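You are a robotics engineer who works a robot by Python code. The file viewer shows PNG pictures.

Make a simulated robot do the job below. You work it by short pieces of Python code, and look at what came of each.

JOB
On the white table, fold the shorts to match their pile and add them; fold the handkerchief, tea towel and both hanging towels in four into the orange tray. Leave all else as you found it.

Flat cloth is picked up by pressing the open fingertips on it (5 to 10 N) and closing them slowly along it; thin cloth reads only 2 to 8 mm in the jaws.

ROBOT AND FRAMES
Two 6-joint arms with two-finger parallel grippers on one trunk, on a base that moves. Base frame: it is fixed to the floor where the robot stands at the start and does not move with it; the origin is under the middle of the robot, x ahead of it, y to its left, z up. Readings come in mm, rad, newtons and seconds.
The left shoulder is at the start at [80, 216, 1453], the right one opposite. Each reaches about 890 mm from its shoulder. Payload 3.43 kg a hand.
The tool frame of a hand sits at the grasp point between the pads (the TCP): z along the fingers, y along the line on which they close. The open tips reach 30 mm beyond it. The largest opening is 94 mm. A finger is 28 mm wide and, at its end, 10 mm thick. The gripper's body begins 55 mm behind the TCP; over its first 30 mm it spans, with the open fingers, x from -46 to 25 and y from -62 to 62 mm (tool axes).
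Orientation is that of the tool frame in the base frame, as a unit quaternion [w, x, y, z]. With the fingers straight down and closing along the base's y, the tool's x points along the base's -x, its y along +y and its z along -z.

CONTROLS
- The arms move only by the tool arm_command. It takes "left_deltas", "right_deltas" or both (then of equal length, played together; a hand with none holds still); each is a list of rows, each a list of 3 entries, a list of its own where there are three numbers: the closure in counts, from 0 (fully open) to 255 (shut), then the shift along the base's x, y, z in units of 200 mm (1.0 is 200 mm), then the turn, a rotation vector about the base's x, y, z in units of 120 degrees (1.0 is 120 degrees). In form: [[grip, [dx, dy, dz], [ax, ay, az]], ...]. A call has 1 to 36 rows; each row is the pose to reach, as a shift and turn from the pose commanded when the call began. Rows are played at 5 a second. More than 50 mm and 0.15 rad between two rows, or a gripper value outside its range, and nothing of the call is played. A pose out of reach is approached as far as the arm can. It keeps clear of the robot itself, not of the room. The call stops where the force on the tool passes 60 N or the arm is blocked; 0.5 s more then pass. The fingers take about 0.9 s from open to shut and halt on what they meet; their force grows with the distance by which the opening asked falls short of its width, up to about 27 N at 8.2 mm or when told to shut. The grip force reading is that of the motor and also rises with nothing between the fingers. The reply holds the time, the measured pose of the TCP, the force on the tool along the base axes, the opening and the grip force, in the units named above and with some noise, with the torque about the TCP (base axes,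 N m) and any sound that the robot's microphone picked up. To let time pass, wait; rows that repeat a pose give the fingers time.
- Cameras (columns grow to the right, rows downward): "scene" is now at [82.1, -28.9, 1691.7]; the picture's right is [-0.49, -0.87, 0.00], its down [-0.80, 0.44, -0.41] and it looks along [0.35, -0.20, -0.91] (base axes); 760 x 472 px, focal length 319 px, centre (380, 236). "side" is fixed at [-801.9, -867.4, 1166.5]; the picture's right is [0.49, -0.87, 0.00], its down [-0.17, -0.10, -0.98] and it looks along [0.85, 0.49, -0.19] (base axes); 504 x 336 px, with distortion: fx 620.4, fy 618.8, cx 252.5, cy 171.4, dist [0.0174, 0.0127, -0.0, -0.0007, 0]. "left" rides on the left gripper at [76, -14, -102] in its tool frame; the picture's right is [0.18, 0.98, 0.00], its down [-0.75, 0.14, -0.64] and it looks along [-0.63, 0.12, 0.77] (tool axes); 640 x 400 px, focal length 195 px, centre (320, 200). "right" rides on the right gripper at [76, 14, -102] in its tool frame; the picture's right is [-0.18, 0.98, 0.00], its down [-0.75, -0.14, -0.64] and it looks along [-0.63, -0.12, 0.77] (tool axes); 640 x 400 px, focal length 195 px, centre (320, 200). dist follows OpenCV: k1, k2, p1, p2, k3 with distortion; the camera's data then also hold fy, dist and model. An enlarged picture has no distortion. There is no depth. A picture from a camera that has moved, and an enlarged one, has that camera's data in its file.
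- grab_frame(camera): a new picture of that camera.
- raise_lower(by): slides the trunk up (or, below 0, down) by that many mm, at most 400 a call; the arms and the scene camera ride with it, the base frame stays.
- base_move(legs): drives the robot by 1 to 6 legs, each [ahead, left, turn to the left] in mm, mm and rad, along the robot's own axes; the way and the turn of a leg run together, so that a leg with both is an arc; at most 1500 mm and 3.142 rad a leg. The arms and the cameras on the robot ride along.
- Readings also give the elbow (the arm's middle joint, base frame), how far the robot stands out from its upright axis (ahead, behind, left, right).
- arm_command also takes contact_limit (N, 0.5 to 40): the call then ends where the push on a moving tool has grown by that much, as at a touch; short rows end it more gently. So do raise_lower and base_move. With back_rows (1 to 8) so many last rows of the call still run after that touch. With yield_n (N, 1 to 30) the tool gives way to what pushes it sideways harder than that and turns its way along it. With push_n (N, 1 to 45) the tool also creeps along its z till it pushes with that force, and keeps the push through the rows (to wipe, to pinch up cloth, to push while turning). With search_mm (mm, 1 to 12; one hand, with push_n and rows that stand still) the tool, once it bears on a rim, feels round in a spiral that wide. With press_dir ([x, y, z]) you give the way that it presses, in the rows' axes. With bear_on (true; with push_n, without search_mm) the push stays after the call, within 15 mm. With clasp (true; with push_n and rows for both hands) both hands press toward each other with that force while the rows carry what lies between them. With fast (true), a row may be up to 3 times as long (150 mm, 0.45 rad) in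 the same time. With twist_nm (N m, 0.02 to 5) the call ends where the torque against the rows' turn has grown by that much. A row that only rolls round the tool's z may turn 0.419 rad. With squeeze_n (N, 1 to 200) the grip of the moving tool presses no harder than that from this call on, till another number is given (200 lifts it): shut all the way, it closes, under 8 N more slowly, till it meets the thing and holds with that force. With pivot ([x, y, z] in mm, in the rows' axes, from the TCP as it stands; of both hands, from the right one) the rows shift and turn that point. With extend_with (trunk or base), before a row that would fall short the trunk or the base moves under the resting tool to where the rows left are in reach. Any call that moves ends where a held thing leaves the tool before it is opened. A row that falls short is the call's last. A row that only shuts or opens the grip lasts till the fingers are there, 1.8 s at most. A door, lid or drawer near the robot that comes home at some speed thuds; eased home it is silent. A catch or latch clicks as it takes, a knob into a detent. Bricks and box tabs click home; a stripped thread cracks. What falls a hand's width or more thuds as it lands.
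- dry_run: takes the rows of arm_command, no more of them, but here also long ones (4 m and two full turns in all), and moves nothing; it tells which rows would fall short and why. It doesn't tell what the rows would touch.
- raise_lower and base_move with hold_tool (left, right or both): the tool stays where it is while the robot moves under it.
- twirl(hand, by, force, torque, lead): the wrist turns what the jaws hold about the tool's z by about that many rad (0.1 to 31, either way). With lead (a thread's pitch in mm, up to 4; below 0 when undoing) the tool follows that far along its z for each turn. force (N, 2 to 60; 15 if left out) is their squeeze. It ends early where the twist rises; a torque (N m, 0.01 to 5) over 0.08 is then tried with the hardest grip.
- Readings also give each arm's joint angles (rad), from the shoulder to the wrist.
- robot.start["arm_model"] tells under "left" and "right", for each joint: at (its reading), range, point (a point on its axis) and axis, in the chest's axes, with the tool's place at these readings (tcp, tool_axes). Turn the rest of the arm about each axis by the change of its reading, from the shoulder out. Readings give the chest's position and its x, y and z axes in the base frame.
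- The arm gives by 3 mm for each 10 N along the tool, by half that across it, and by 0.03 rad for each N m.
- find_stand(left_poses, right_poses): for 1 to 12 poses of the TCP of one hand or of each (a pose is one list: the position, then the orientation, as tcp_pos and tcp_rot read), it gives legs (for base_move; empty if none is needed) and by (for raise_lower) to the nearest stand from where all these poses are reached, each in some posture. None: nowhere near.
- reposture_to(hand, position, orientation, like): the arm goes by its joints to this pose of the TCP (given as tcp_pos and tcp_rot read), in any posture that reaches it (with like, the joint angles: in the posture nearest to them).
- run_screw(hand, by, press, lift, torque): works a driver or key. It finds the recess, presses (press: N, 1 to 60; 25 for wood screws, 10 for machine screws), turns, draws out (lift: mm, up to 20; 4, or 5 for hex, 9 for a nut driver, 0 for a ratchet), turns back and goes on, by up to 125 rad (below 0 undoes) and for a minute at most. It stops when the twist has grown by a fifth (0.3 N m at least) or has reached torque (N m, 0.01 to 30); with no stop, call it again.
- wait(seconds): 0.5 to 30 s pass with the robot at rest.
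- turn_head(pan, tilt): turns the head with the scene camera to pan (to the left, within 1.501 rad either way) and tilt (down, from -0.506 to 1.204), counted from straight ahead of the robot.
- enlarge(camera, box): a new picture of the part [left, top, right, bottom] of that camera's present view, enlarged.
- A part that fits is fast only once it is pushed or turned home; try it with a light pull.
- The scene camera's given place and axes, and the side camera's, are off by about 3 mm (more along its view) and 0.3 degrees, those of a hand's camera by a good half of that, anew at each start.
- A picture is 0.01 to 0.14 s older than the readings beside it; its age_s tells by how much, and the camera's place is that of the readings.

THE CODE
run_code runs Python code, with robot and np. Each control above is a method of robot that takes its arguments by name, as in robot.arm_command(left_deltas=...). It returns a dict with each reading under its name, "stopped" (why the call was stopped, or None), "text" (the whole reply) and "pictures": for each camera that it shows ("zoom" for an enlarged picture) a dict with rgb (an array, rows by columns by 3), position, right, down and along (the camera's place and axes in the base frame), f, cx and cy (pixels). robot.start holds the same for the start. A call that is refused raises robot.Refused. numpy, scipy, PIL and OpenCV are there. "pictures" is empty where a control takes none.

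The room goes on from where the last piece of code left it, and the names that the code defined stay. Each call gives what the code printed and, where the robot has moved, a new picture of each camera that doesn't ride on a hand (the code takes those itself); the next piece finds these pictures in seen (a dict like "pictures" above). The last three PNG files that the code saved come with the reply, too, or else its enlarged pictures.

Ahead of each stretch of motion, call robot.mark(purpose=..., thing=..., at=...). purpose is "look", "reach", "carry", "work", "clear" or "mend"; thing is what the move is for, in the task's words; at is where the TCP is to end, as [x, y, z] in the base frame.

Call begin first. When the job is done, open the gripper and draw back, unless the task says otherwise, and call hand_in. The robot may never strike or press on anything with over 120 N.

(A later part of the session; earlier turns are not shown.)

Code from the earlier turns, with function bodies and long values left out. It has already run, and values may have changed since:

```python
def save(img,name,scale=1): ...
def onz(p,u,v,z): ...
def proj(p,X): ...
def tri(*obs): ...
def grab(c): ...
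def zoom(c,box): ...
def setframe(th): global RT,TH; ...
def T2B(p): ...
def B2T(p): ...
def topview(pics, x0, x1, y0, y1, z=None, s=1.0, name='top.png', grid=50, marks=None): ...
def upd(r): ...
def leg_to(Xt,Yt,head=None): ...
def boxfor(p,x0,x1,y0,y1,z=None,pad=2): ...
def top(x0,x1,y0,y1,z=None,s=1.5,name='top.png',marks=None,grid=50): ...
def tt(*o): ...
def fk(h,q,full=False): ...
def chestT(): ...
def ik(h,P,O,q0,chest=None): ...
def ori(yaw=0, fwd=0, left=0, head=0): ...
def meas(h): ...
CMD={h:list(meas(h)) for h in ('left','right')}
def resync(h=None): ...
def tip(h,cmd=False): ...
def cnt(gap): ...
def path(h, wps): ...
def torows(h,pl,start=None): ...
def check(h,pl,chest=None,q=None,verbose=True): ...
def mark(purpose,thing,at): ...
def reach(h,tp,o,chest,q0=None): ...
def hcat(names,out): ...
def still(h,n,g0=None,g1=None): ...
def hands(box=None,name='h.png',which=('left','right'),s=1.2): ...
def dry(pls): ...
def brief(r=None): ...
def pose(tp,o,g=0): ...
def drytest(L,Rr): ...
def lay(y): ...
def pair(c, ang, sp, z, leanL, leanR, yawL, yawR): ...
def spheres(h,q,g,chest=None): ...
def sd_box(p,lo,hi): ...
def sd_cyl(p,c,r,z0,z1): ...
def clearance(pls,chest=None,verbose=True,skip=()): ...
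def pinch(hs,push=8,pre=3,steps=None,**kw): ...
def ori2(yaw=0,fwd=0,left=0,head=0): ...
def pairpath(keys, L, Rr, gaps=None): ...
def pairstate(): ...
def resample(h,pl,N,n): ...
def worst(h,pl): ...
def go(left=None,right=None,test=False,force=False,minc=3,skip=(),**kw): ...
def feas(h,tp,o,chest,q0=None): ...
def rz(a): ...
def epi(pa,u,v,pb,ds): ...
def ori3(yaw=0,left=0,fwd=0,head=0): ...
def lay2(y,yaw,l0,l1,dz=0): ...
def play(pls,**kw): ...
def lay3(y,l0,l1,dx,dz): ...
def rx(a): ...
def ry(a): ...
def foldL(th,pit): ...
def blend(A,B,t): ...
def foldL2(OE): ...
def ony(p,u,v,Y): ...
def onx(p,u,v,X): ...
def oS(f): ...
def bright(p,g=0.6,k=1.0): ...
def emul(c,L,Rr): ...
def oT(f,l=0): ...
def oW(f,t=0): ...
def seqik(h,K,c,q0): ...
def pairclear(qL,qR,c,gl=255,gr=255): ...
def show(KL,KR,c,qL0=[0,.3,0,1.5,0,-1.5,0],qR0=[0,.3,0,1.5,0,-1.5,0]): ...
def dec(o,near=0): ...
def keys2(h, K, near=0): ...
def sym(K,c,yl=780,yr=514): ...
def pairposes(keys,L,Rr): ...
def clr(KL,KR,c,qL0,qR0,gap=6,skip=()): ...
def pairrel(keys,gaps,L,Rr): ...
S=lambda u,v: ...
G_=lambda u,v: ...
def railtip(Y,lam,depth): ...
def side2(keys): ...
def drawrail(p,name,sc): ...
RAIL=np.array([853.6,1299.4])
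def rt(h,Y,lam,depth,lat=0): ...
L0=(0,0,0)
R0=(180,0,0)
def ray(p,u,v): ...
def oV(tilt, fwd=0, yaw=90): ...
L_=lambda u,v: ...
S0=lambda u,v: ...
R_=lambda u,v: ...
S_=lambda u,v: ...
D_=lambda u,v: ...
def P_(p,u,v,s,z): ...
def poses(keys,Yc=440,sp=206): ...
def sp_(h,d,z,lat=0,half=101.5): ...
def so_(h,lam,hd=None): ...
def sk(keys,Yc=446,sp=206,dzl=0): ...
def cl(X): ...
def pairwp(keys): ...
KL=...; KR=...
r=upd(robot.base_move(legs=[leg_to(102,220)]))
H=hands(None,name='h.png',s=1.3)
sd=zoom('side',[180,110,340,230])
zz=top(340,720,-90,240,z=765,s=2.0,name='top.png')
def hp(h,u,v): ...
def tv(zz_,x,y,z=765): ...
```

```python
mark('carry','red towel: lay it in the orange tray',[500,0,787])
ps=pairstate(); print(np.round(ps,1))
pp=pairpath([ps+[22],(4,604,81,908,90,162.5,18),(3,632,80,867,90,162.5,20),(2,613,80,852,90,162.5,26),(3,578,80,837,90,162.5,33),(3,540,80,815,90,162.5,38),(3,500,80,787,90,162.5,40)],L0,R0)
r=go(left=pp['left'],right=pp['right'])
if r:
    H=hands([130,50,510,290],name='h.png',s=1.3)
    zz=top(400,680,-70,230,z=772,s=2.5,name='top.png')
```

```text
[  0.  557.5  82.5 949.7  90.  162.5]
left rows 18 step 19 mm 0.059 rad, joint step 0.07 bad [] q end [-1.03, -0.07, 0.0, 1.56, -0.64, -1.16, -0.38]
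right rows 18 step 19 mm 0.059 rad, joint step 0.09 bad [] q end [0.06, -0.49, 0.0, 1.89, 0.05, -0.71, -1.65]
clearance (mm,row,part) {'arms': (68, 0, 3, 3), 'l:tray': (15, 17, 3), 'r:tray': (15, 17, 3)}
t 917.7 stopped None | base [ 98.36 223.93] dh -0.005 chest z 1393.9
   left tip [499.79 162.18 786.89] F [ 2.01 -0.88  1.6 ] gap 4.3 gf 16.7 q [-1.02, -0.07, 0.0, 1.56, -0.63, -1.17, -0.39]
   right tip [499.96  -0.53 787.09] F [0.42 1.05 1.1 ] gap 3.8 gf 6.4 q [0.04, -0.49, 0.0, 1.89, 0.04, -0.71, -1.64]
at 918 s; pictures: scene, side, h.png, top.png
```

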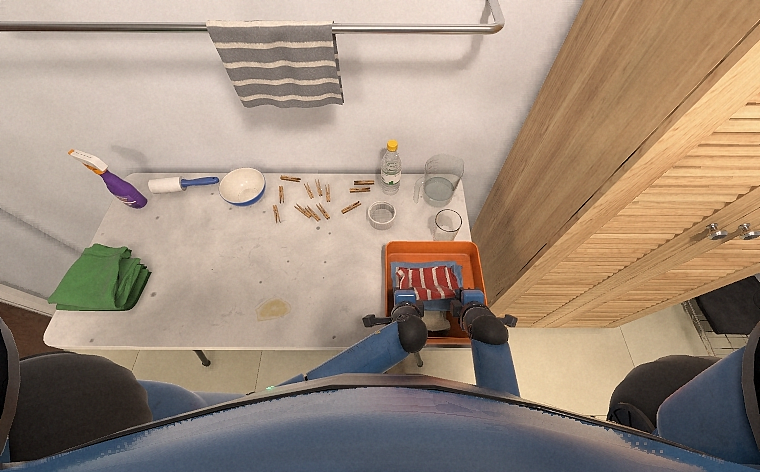

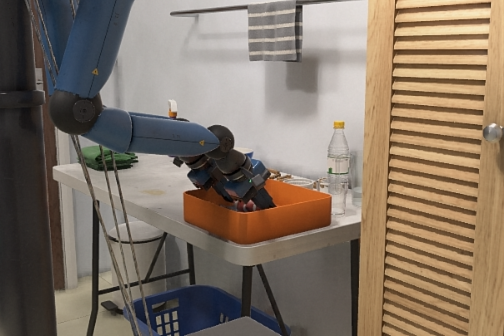

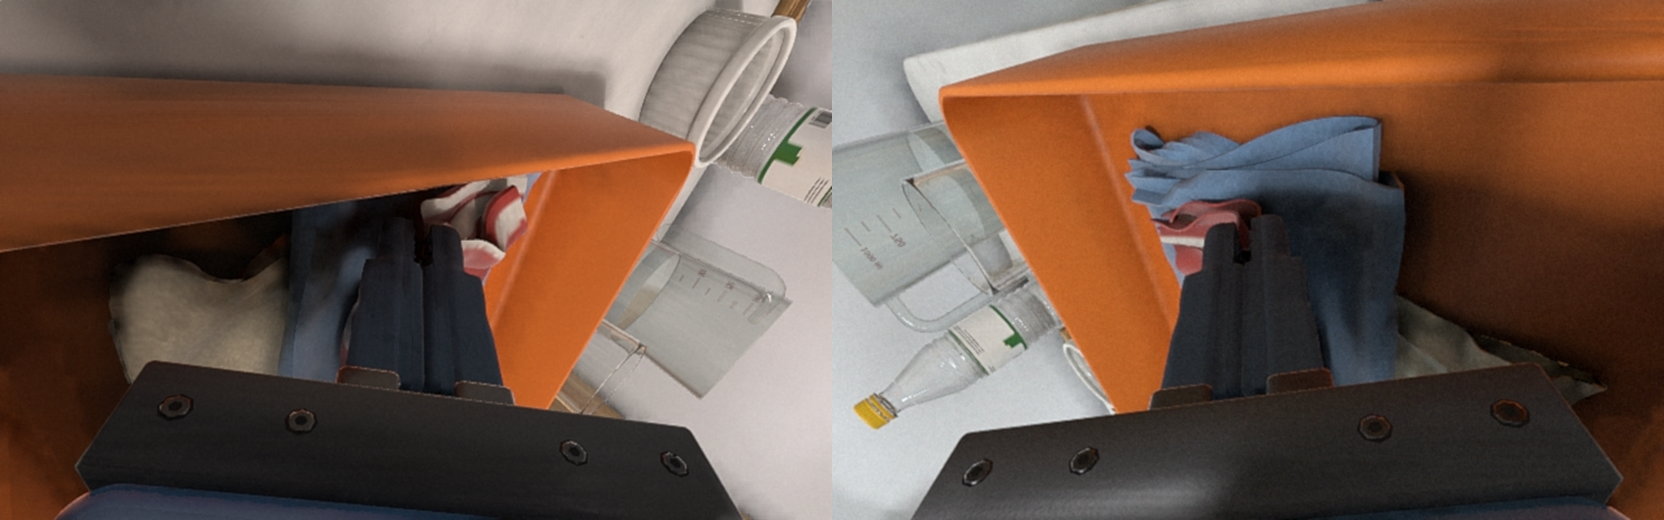

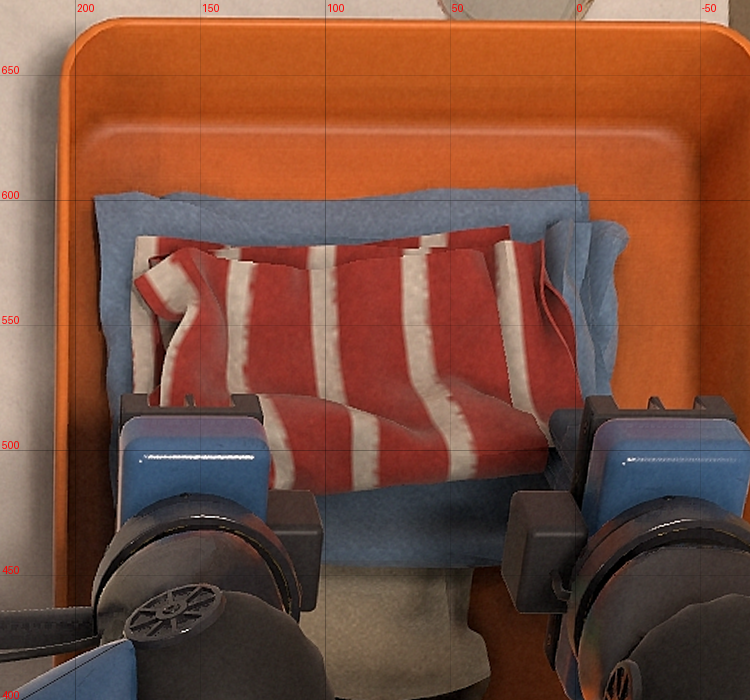

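```python
mark('clear','red towel: let go in the tray',[480,0,930])
ps=pairstate()
keys=[ps+[40],(2,497,80,785,90,162.5,37),(2,489,80,783,90,162.5,29),(2,473,80,782,90,162.5,18),(2,454,80,784,90,162.5,6),(2,450,80,815,90,163,2),(4,480,95,925,90,185,12)]
pp=pairrel(keys,[16,19,22,22,26,30],L0,R0)
r=go(left=pp['left'][:3],right=pp['right'][:3])
if r and min(r['left_finger_gap'],r['right_finger_gap'])>12:
    r=go(left=pp['left'][3:],right=pp['right'][3:])
H=hands([130,50,510,290],name='h.png',s=1.3)
zz=top(400,680,-70,230,z=776,s=2.5,name='top.png')
sd=zoom('side',[180,150,340,250]); save(sd,'sd.png',1.8)
```

```text
left rows 3 step 2 mm 0.059 rad, joint step 0.07 bad [] q end [-0.99, -0.05, 0.0, 1.58, -0.51, -1.22, -0.48]
right rows 3 step 2 mm 0.059 rad, joint step 0.09 bad [] q end [0.06, -0.46, 0.0, 1.92, 0.04, -0.87, -1.64]
clearance (mm,row,part) {'arms': (68, 1, 3, 3), 'l:tray': (15, 0, 3), 'r:tray': (15, 0, 3)}
t 918.8 stopped None | base [ 98.36 223.93] dh -0.005 chest z 1393.9
   left tip [493.75 160.97 784.07] F [ 2.59  0.56 -0.2 ] gap 17.3 gf 0.2 q [-0.99, -0.05, 0.0, 1.58, -0.52, -1.22, -0.47]
   right tip [493.92  -0.72 784.14] F [ 2.18 -0.26 -0.4 ] gap 17.8 gf 0.1 q [0.05, -0.46, 0.0, 1.92, 0.04, -0.87, -1.64]
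left rows 11 step 36 mm 0.117 rad, joint step 0.10 bad [] q end [-0.79, 0.06, 0.0, 2.01, -0.16, -1.92, -0.85]
right rows 11 step 35 mm 0.117 rad, joint step 0.15 bad [] q end [0.03, -0.22, 0.0, 2.3, 0.01, -1.87, -1.6]
clearance (mm,row,part) {'arms': (68, 0, 3, 3), 'l:tray': (24, 0, 3), 'r:tray': (24, 0, 3)}
t 921.6 stopped None | base [ 98.36 223.93] dh -0.005 chest z 1393.9
   left tip [480.12 187.63 924.98] F [-0.28 -0.12 -0.5 ] gap 29.3 gf 0.1 q [-0.79, 0.06, 0.0, 2.02, -0.16, -1.92, -0.84]
   right tip [479.81   1.53 925.05] F [-0.17 -0.62 -1.2 ] gap 29.8 gf 0.1 q [0.02, -0.22, 0.0, 2.3, 0.0, -1.87, -1.6]
at 922 s; pictures: scene, side, h.png, top.png, sd.png
```

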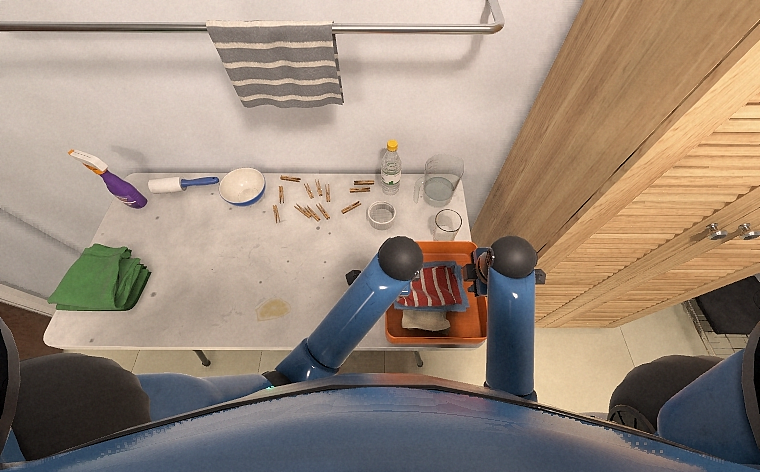

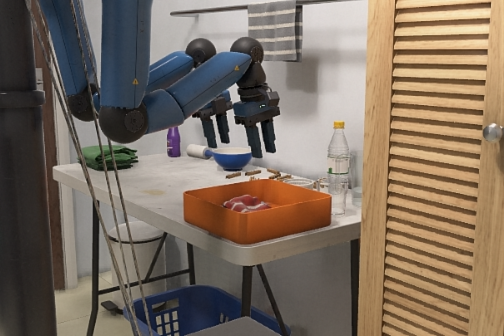

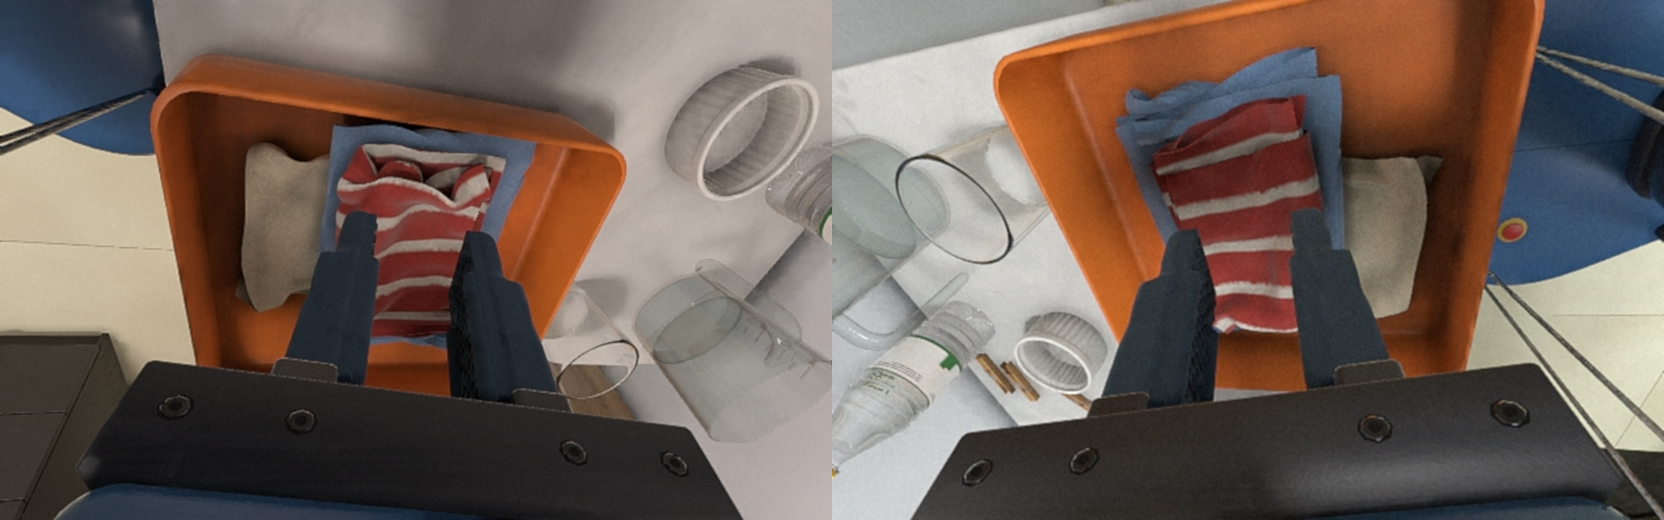

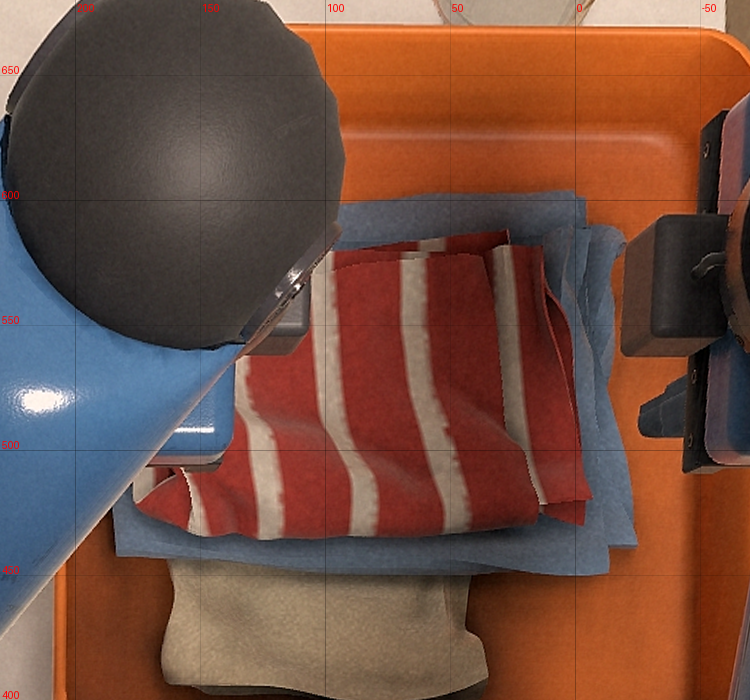

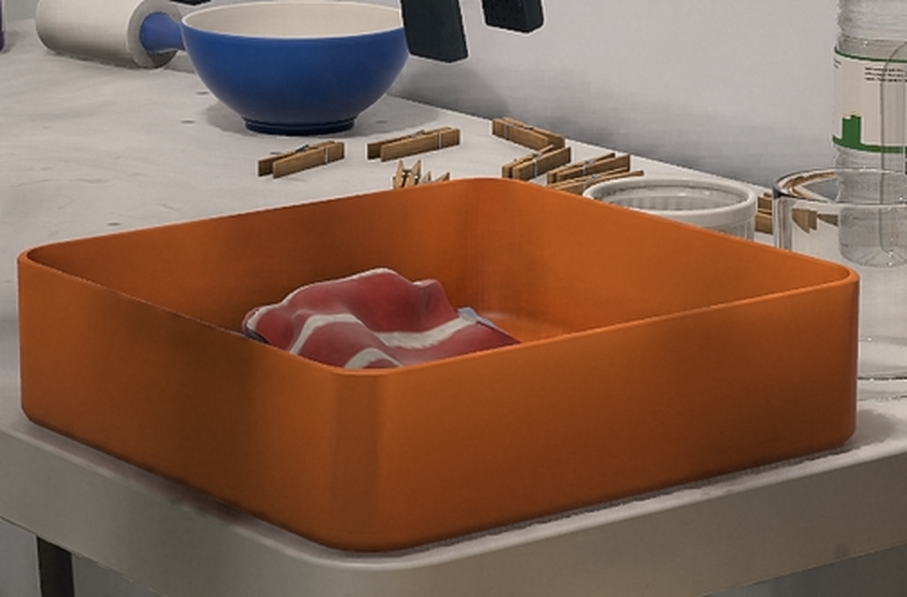

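```python
mark('reach','grey towel on the rail',[835,531,1335])
r=upd(robot.base_move(legs=[leg_to(101,432)])); resync(); brief(r)
r=upd(robot.raise_lower(by=1506-chestT()[2])); resync(); brief(r)
p=grab('scene'); zs=zoom('scene',[305,55,455,160]); save(zs,'zs.png',1.6)
sd=zoom('side',[230,0,330,70]); save(sd,'sd.png',1.8)
zz=top(380,680,-70,230,z=776,s=2.5,name='top.png')
print(RAIL)
```

```text
t 923.9 stopped None | base [105.85 434.72] dh 0.002 chest z 1393.9
   left tip [482.48 400.48 924.88] F [ 0.89 -0.05 -0.5 ] gap 29.3 gf 0.0 q [-0.79, 0.06, 0.0, 2.01, -0.16, -1.92, -0.84]
   right tip [482.71 214.92 925.25] F [ 0.63 -0.71 -1.3 ] gap 29.8 gf 0.2 q [0.02, -0.22, 0.0, 2.3, 0.0, -1.87, -1.6]
t 925.9 stopped None | base [105.84 434.49] dh 0.002 chest z 1506.3
   left tip [ 482.59  398.99 1036.28] F [-0.05 -0.13  0.8 ] gap 29.3 gf 0.0 q [-0.79, 0.06, 0.0, 2.01, -0.16, -1.91, -0.84]
   right tip [ 482.23  213.51 1036.25] F [ 1.05 -0.42 -0.1 ] gap 29.8 gf 0.0 q [0.02, -0.22, 0.0, 2.3, 0.0, -1.87, -1.6]
[ 853.6 1299.4]
at 926 s; pictures: scene, side, zs.png, sd.png, top.png
```

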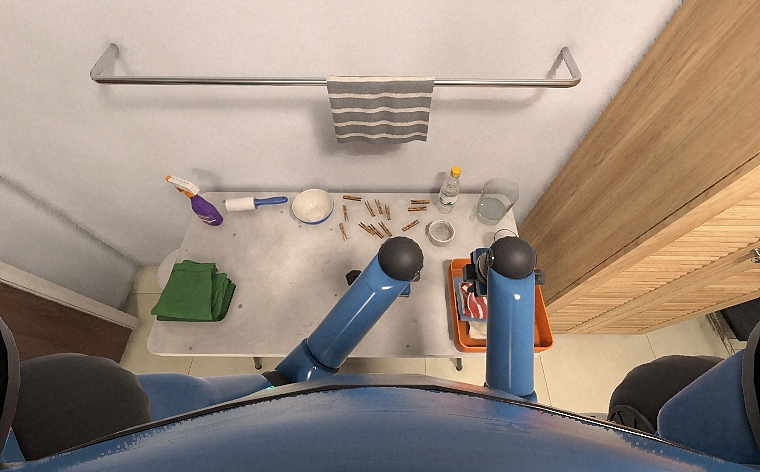

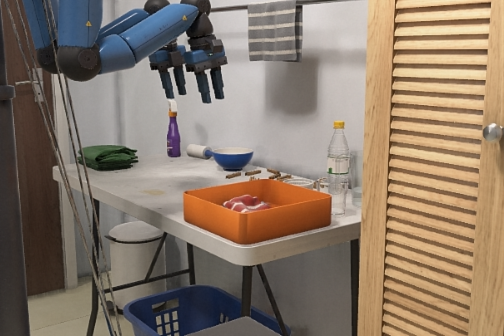

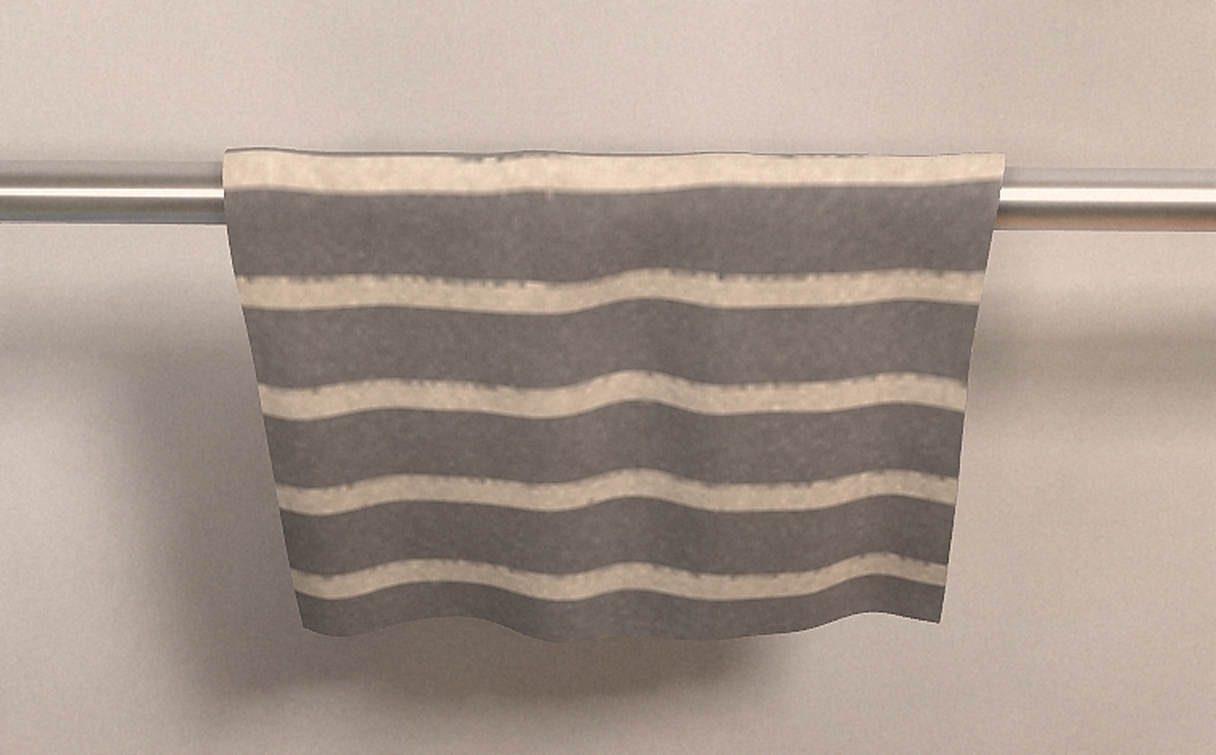

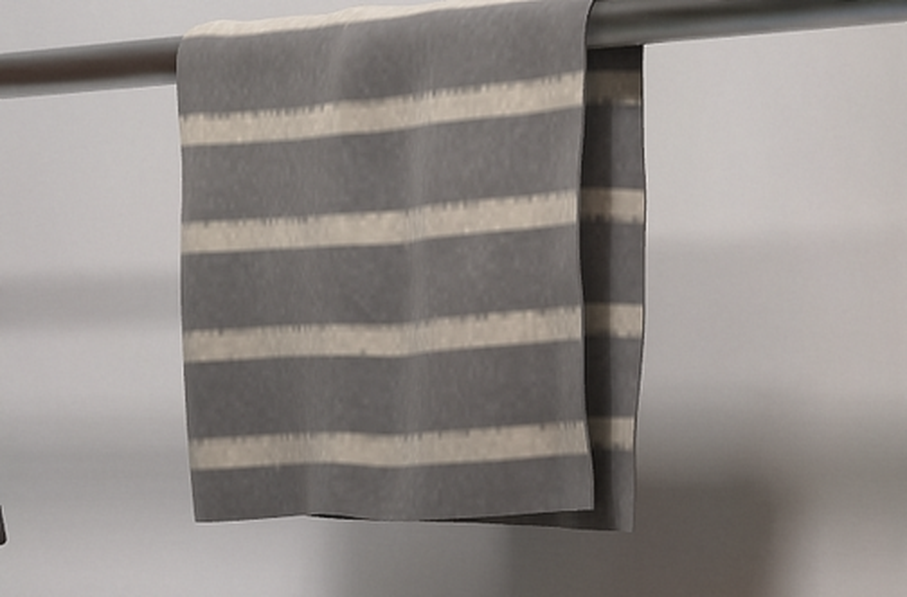

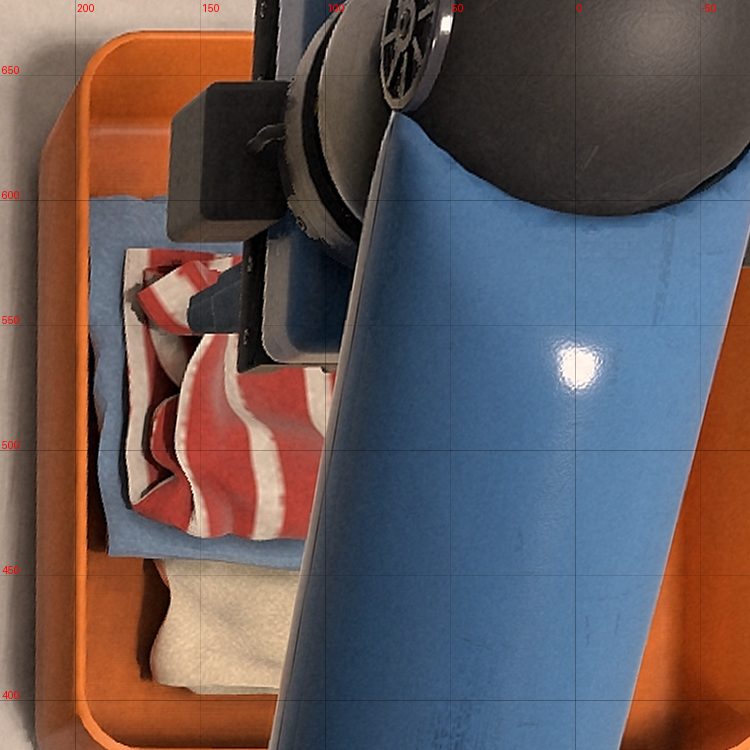

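```python
eL=B2T(onz(zs,224/1.6,183/1.6,1306)); eR=B2T(onz(zs,1002/1.6,188/1.6,1306)); print(eL,eR)
Yc=(eL[1]+eR[1])/2; YL=Yc+99; YR=Yc-99; print(Yc)
K=side2([(5,560,Yc-45,1105,196,30,34),(5,680,Yc-8,1240,198,47,40),(5,775,Yc,1350,198,42,40)])
K['left'].append((3,rt('left',YL,26,-42),ori2(-90,26,0),40)); K['right'].append((3,rt('right',YR,26,-42),ori2(90,26,0),40))
K['left'].append((3,rt('left',YL,22,-16),ori2(-90,22,0),40)); K['right'].append((3,rt('right',YR,22,-16),ori2(90,22,0),40))
r=go(**K)
if r:
    H=hands([200,80,440,260],name='h.png',s=1.3)
```

```text
[ 852.02  553.26 1306.  ] [ 849.44  312.67 1306.  ]
432.9647258963362
left rows 21 step 39 mm 0.093 rad, joint step 0.18 bad [] q end [-0.2, 1.02, 0.0, 1.28, -0.08, -1.92, -1.41]
right rows 21 step 38 mm 0.093 rad, joint step 0.18 bad [] q end [-0.2, 1.02, 0.0, 1.29, -0.08, -1.93, -1.42]
clearance (mm,row,part) {'arms': (94, 0, 3, 3), 'l:rail': (16, 20, 6), 'r:rail': (15, 20, 6)}
t 931.2 stopped None | base [105.84 434.49] dh 0.002 chest z 1506.3
   left tip [ 848.81  532.17 1314.89] F [ 0.8  -0.85  0.  ] gap 40.3 gf 0.0 q [-0.2, 1.02, 0.0, 1.28, -0.08, -1.92, -1.41]
   right tip [ 848.56  333.99 1315.33] F [ 1.   -1.31 -1.5 ] gap 40.8 gf 0.1 q [-0.2, 1.02, 0.0, 1.29, -0.08, -1.92, -1.42]
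at 931 s; pictures: scene, side, h.png
```

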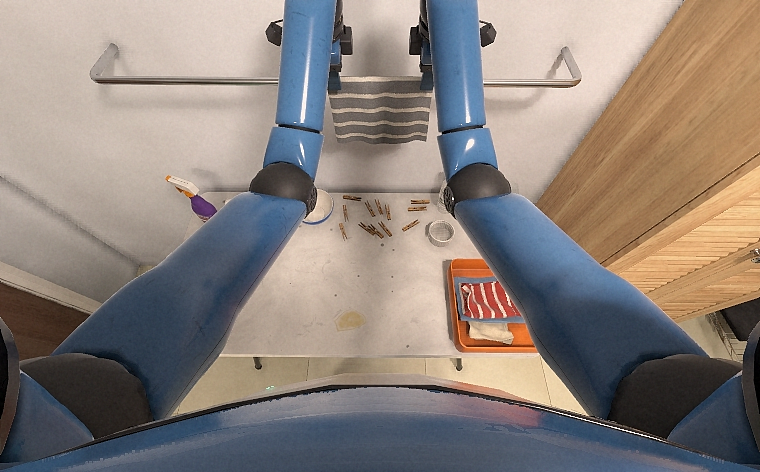

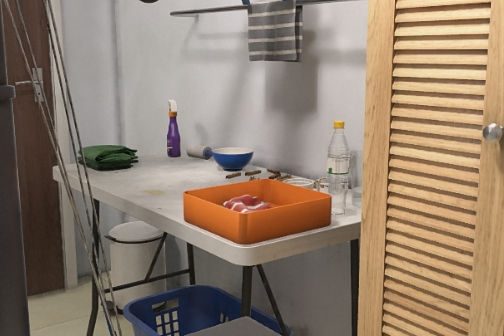

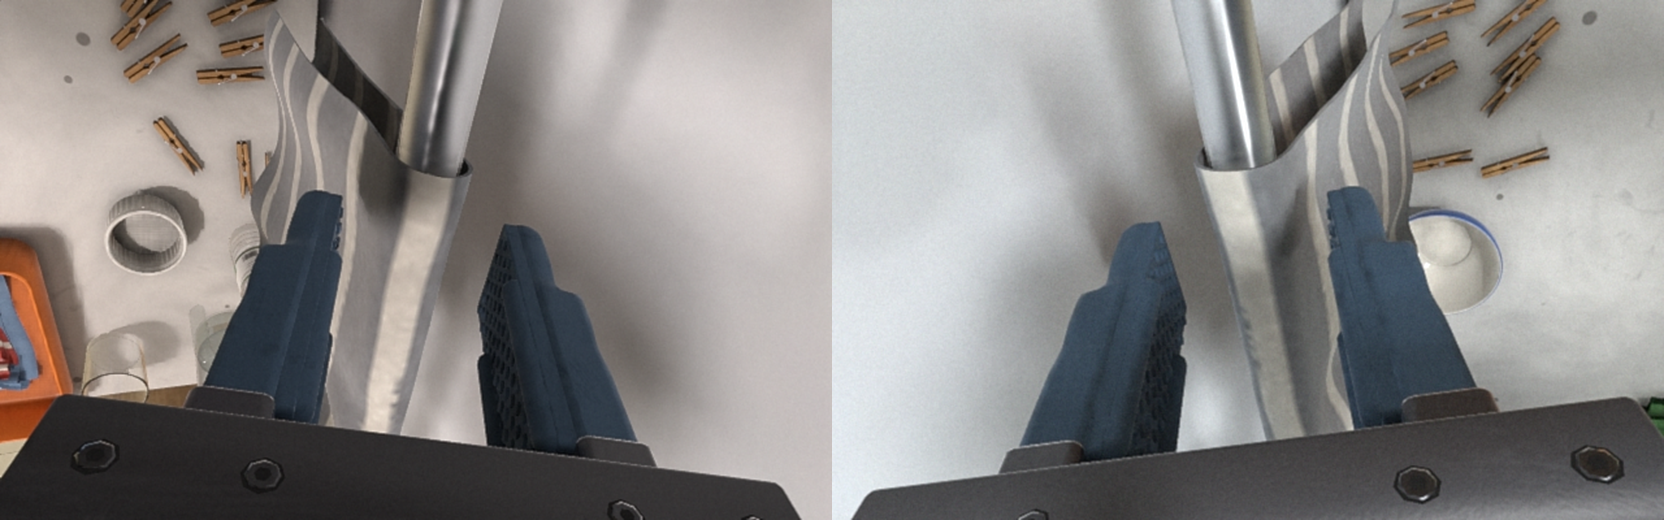

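```python
def railoff(h,pts):
    p=H[h]; P,O=meas(h); out=[]
    for (u,v) in pts:
        u=(u-(832 if h=='right' else 0))/1.3; v=v/1.3
        d=np.array(p['along'])+(u-p['cx'])/p['f']*np.array(p['right'])+(v-p['cy'])/p['f']*np.array(p['down'])
        c=B2T(np.array(p['position'])); dd=B2T(np.array(p['position'])+d)-c
        # signed distance of the ray from the rail axis, in the X-z plane
        n=np.array([dd[0],dd[2]]); n/=np.linalg.norm(n); w=np.array(RAIL)-c[[0,2]]
        out.append(round(float(n[0]*w[1]-n[1]*w[0]),1))
    return out
print('left',railoff('left',[(406,100),(478,100),(420,5),(502,5)]))
print('right',railoff('right',[(1192,100),(1264,100),(1172,5),(1252,5)]))
print('stripe',railoff('left',[(411,172),(452,178)]),railoff('right',[(1207,172),(1246,172)]))
```

```text
left [7.6, -10.0, 8.0, -10.2]
right [-9.6, 8.2, -8.9, 9.0]
stripe [3.1, -8.2] [-10.2, 0.2]
at 931 s; pictures: none, as the robot has not moved
```

```python
mark('work','grey towel: ease it 20 mm forward on the rail',rt('left',YL,22,14,-11))
def rk(keys,lam=22):
    return dict(left=[(n,rt('left',YL,lam,d,l+0.3),ori2(-90,lam,0),g) for n,d,l,g in keys],right=[(n,rt('right',YR,lam,d,l+0.6),ori2(90,lam,0),g) for n,d,l,g in keys])
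r=go(**rk([(5,35.5,-3,None),(3,35.5,-11,None),(6,14,-11,None)]),skip=('rail',))
if r:
    H=hands([200,60,440,240],name='h.png',s=1.3)
    sd=zoom('side',[230,0,330,80]); save(sd,'sd.png',1.8)
    p=grab('scene'); zs=zoom('scene',[305,55,455,160]); save(zs,'zs.png',1.6)
```

```text
left rows 14 step 16 mm 0.001 rad, joint step 0.04 bad [] q end [-0.2, 0.97, 0.0, 1.28, -0.08, -1.87, -1.41]
right rows 14 step 16 mm 0.001 rad, joint step 0.04 bad [] q end [-0.2, 0.96, 0.0, 1.29, -0.08, -1.87, -1.41]
clearance (mm,row,part) {'arms': (104, 0, 3, 3)}
t 934.4 stopped None | base [105.53 434.47] dh 0.002 chest z 1506.2
   left tip [ 852.37  532.04 1282.04] F [2.82 0.77 1.3 ] gap 40.8 gf 1.6 q [-0.2, 0.97, 0.0, 1.28, -0.08, -1.86, -1.4]
   right tip [ 851.08  333.54 1281.79] F [2.84 0.24 0.1 ] gap 40.8 gf 2.6 q [-0.2, 0.96, 0.0, 1.28, -0.08, -1.87, -1.41]
at 935 s; pictures: scene, side, h.png, sd.png, zs.png
```

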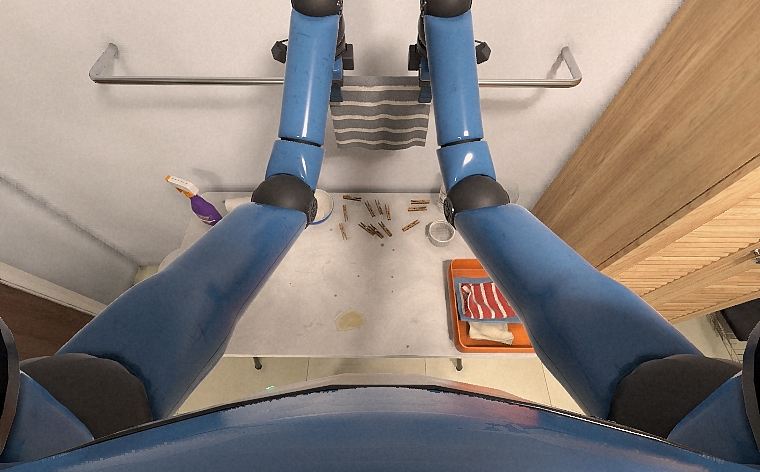

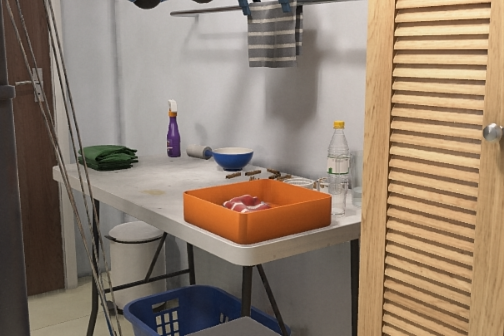

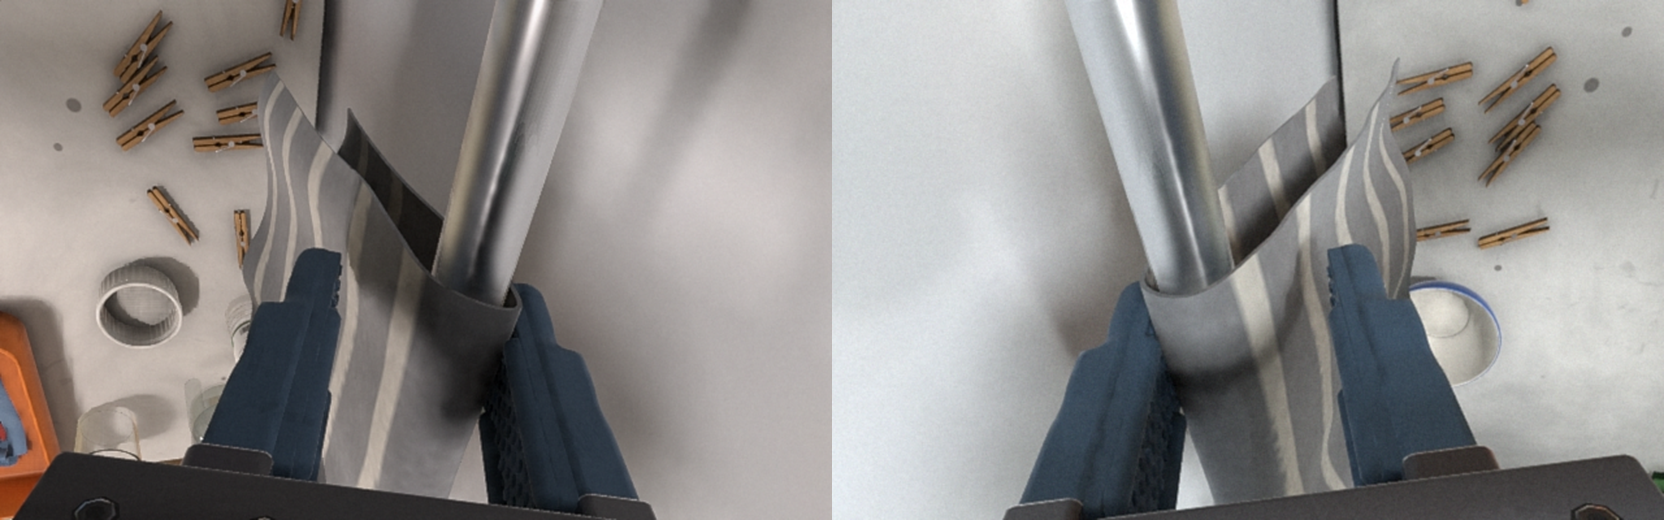

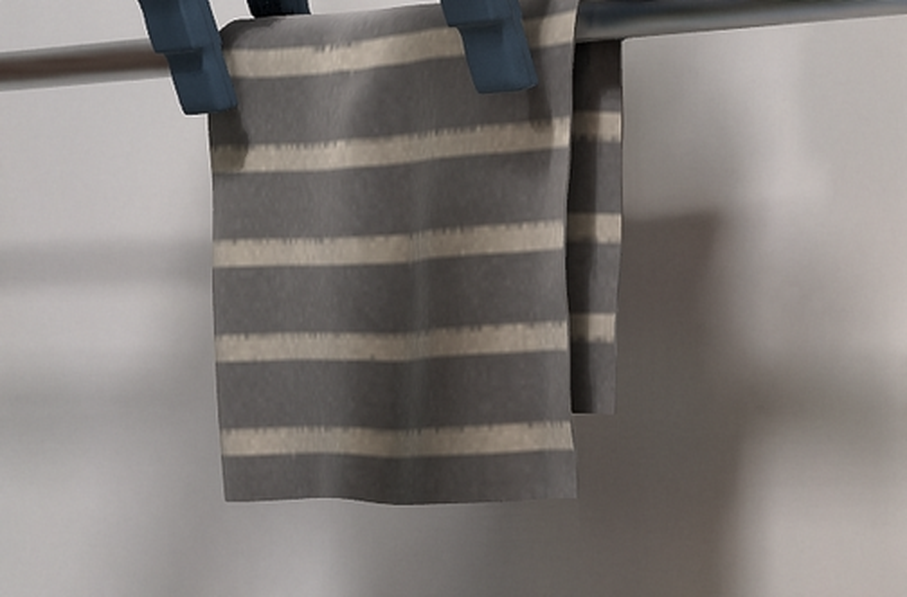

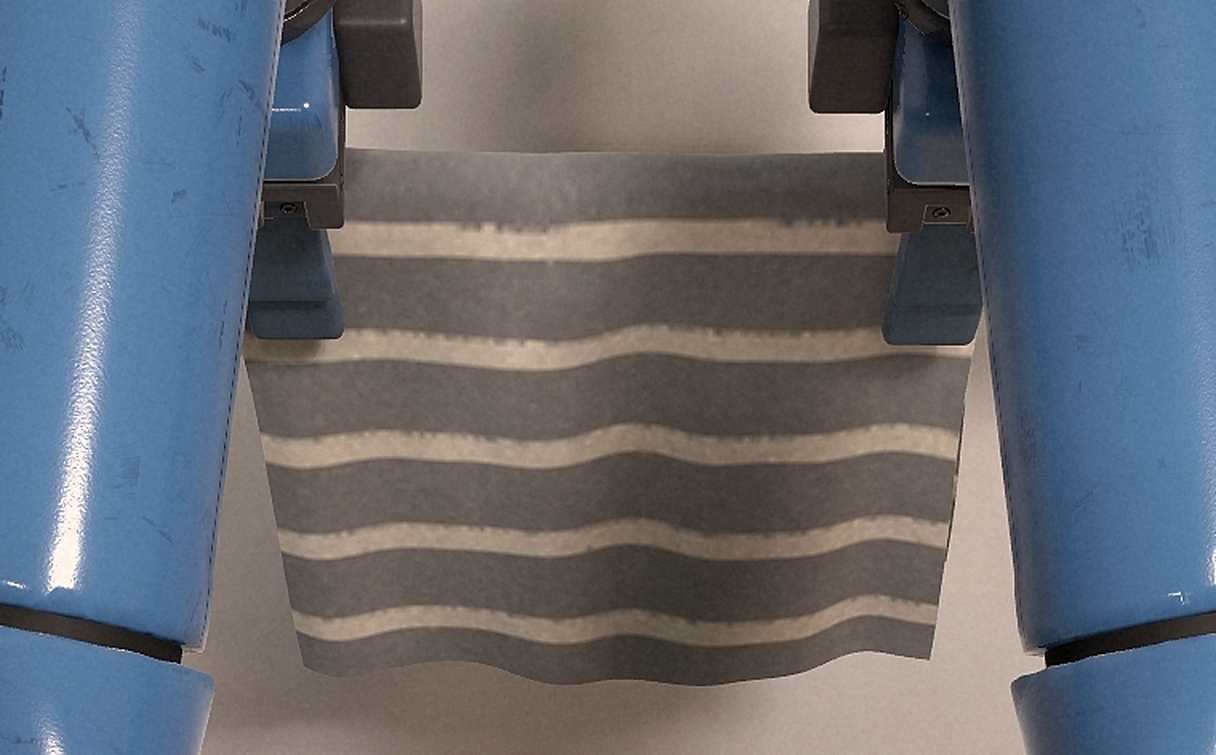

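```python
mark('reach','grey towel: grip it at the rail',rt('left',YL,22,-6))
r=go(**rk([(3,14,0,32)]),skip=('rail',))
r=go(**rk([(1,14,0,0),(2,14,0,0)]),skip=('rail',))
r=go(**rk([(5,2,0,0),(7,-6,0,0),(2,-6,0,0)]),skip=('rail',))
H=hands([240,100,400,240],name='h.png',s=1.3)
p=grab('scene'); zs=zoom('scene',[305,55,455,160]); save(zs,'zs.png',1.6)
```

```text
left rows 3 step 3 mm 0.002 rad, joint step 0.02 bad [] q end [-0.2, 1.0, 0.0, 1.23, -0.08, -1.85, -1.41]
right rows 3 step 3 mm 0.001 rad, joint step 0.02 bad [] q end [-0.19, 0.99, 0.0, 1.24, -0.07, -1.85, -1.41]
clearance (mm,row,part) {'arms': (104, 0, 3, 3)}
t 937.3 stopped None | base [105.84 434.49] dh 0.002 chest z 1506.3
   left tip [ 856.65  531.91 1287.63] F [0.83 1.12 0.  ] gap 32.4 gf 0.2 q [-0.2, 1.0, 0.0, 1.23, -0.09, -1.86, -1.4]
   right tip [ 856.67  334.14 1287.2 ] F [-0.37  2.13 -1.6 ] gap 32.4 gf 0.0 q [-0.19, 1.0, 0.0, 1.23, -0.07, -1.86, -1.41]
left rows 3 step 3 mm 0.010 rad, joint step 0.02 bad [] q end [-0.2, 1.0, 0.0, 1.22, -0.08, -1.84, -1.41]
right rows 3 step 2 mm 0.008 rad, joint step 0.01 bad [] q end [-0.19, 1.0, 0.0, 1.23, -0.07, -1.85, -1.41]
clearance (mm,row,part) {'arms': (104, 0, 3, 3)}
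t 938.1 stopped None | base [105.97 434.44] dh 0.002 chest z 1506.4
   left tip [ 860.75  531.82 1287.76] F [3.02 0.31 1.9 ] gap 20.4 gf 26.8 q [-0.2, 1.0, 0.0, 1.23, -0.07, -1.84, -1.41]
   right tip [ 859.87  334.21 1287.01] F [-0.46  1.33 -0.1 ] gap 20.2 gf 27.0 q [-0.19, 1.0, 0.0, 1.23, -0.07, -1.84, -1.41]
left rows 14 step 3 mm 0.002 rad, joint step 0.01 bad [] q end [-0.2, 1.01, 0.0, 1.26, -0.08, -1.9, -1.41]
right rows 14 step 3 mm 0.001 rad, joint step 0.01 bad [] q end [-0.19, 1.01, 0.0, 1.27, -0.08, -1.9, -1.41]
clearance (mm,row,part) {'arms': (104, 0, 3, 3)}
t 941.5 stopped None | base [105.88 434.4 ] dh 0.002 chest z 1506.3
   left tip [ 856.58  532.12 1297.81] F [  6.85   0.76 -10.6 ] gap 20.4 gf 27.4 q [-0.2, 1.01, 0.0, 1.26, -0.08, -1.89, -1.41]
   right tip [ 854.67  334.07 1299.81] F [-1.1   1.05 -9.2 ] gap 19.9 gf 26.8 q [-0.2, 1.0, 0.0, 1.27, -0.08, -1.9, -1.41]
at 942 s; pictures: scene, side, h.png, zs.png
```

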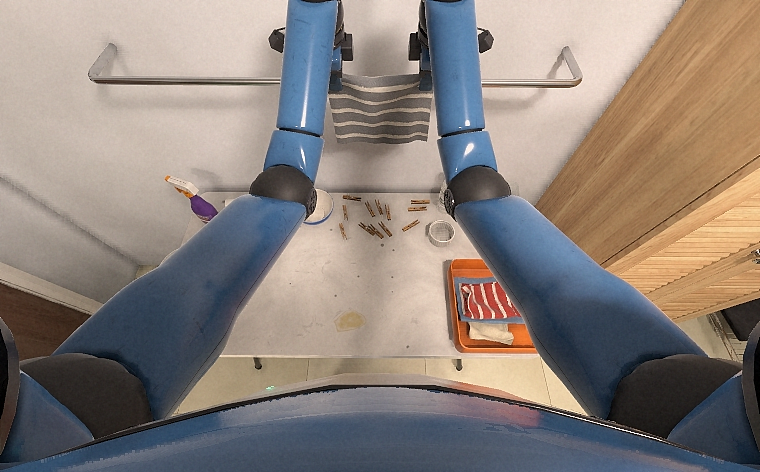

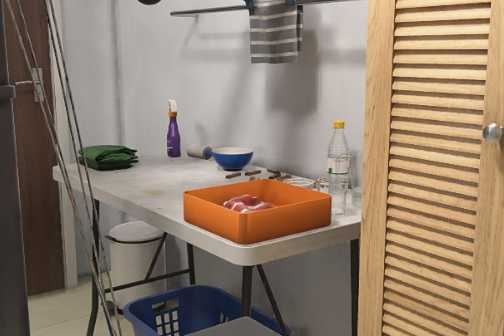

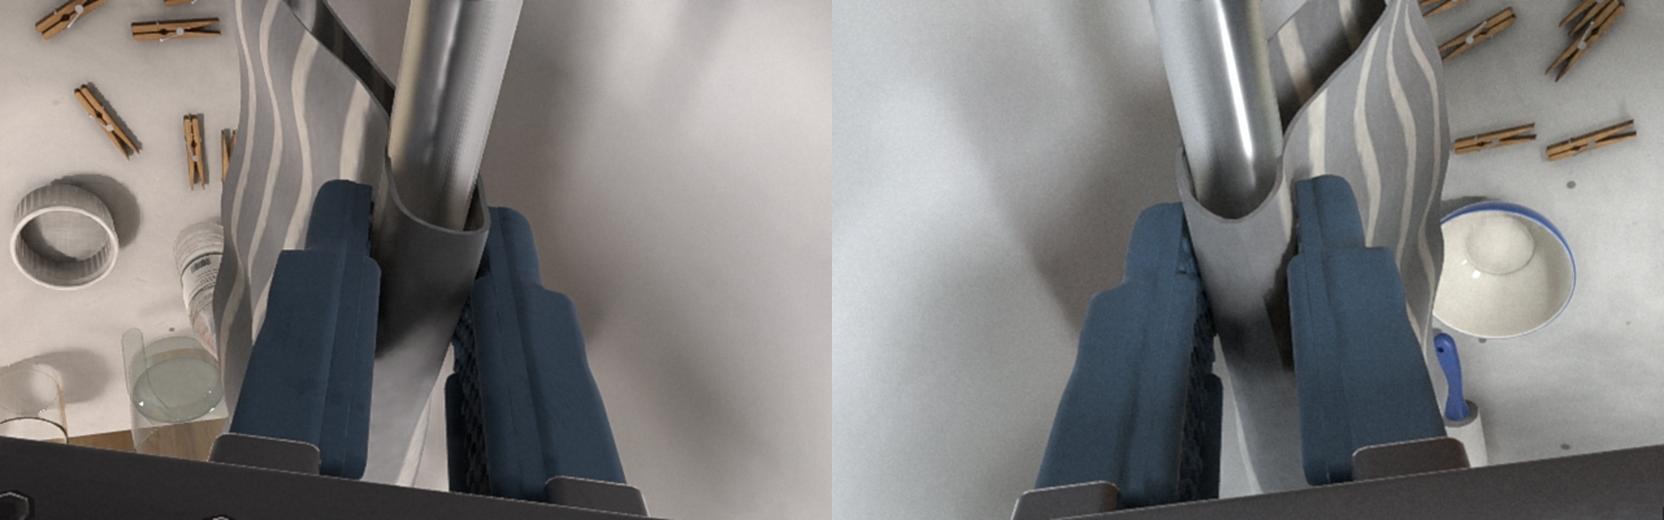

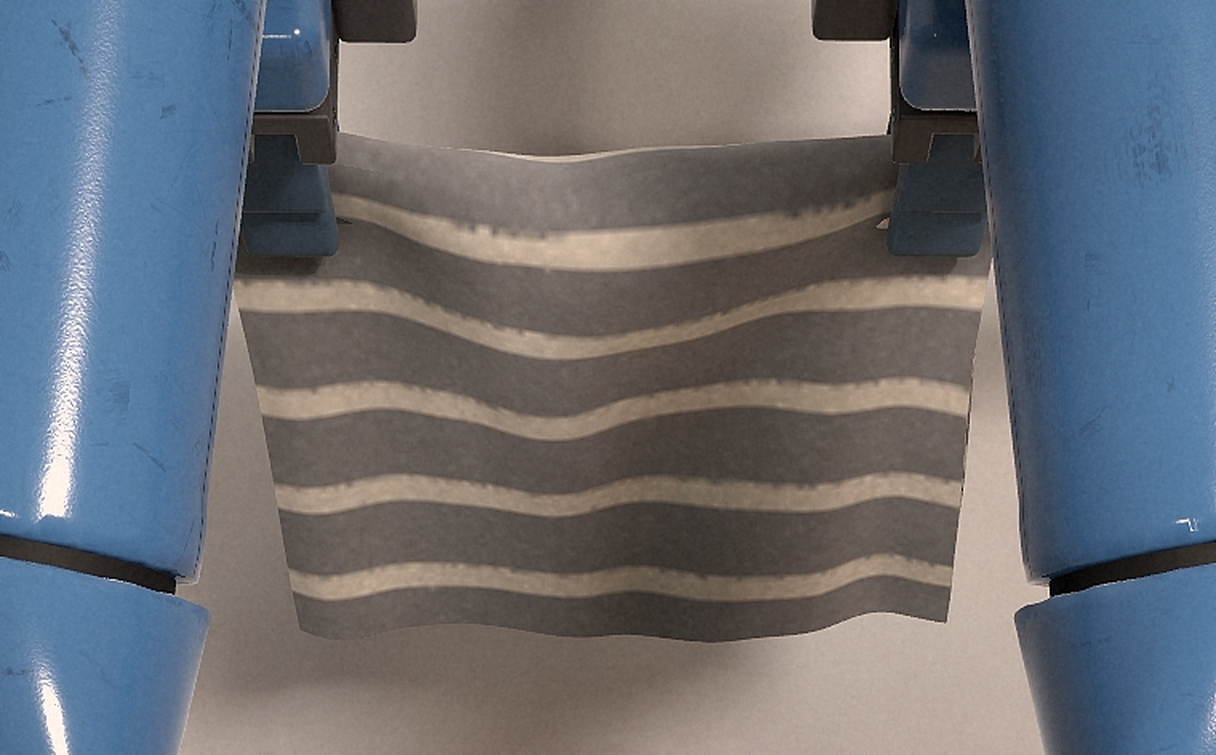

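```python
print({h:(CMD[h][0]+30*CMD[h][1][:,2]).round(1) for h in CMD}, rt('left',YL,22,-6).round(1))
pl={h:[(CMD[h][0]-CMD[h][1][:,2]*d,CMD[h][1],255) for d in (1,2,3,4,5,6,6,6)] for h in ('left','right')}
r=play(pl); brief(r)
H=hands([240,100,400,240],name='h.png',s=1.3)
p=grab('scene'); zs=zoom('scene',[305,55,455,160]); save(zs,'zs.png',1.6)
```

```text
{'left': array([ 856.6,  532.1, 1297.8]), 'right': array([ 854.7,  334.1, 1299.8])} [ 852.1  532.  1305.3]
t 943.4 stopped None | base [105.97 434.44] dh 0.002 chest z 1506.3
   left tip [ 848.95  532.18 1309.85] F [-0.28 -0.12  0.8 ] gap 8.9 gf 26.6 q [-0.2, 1.01, 0.0, 1.28, -0.08, -1.92, -1.41]
   right tip [ 848.44  334.   1310.18] F [-0.47 -0.42  1.1 ] gap 2.6 gf 27.0 q [-0.2, 1.01, 0.0, 1.29, -0.08, -1.92, -1.42]
at 945 s; pictures: scene, side, h.png, zs.png
```

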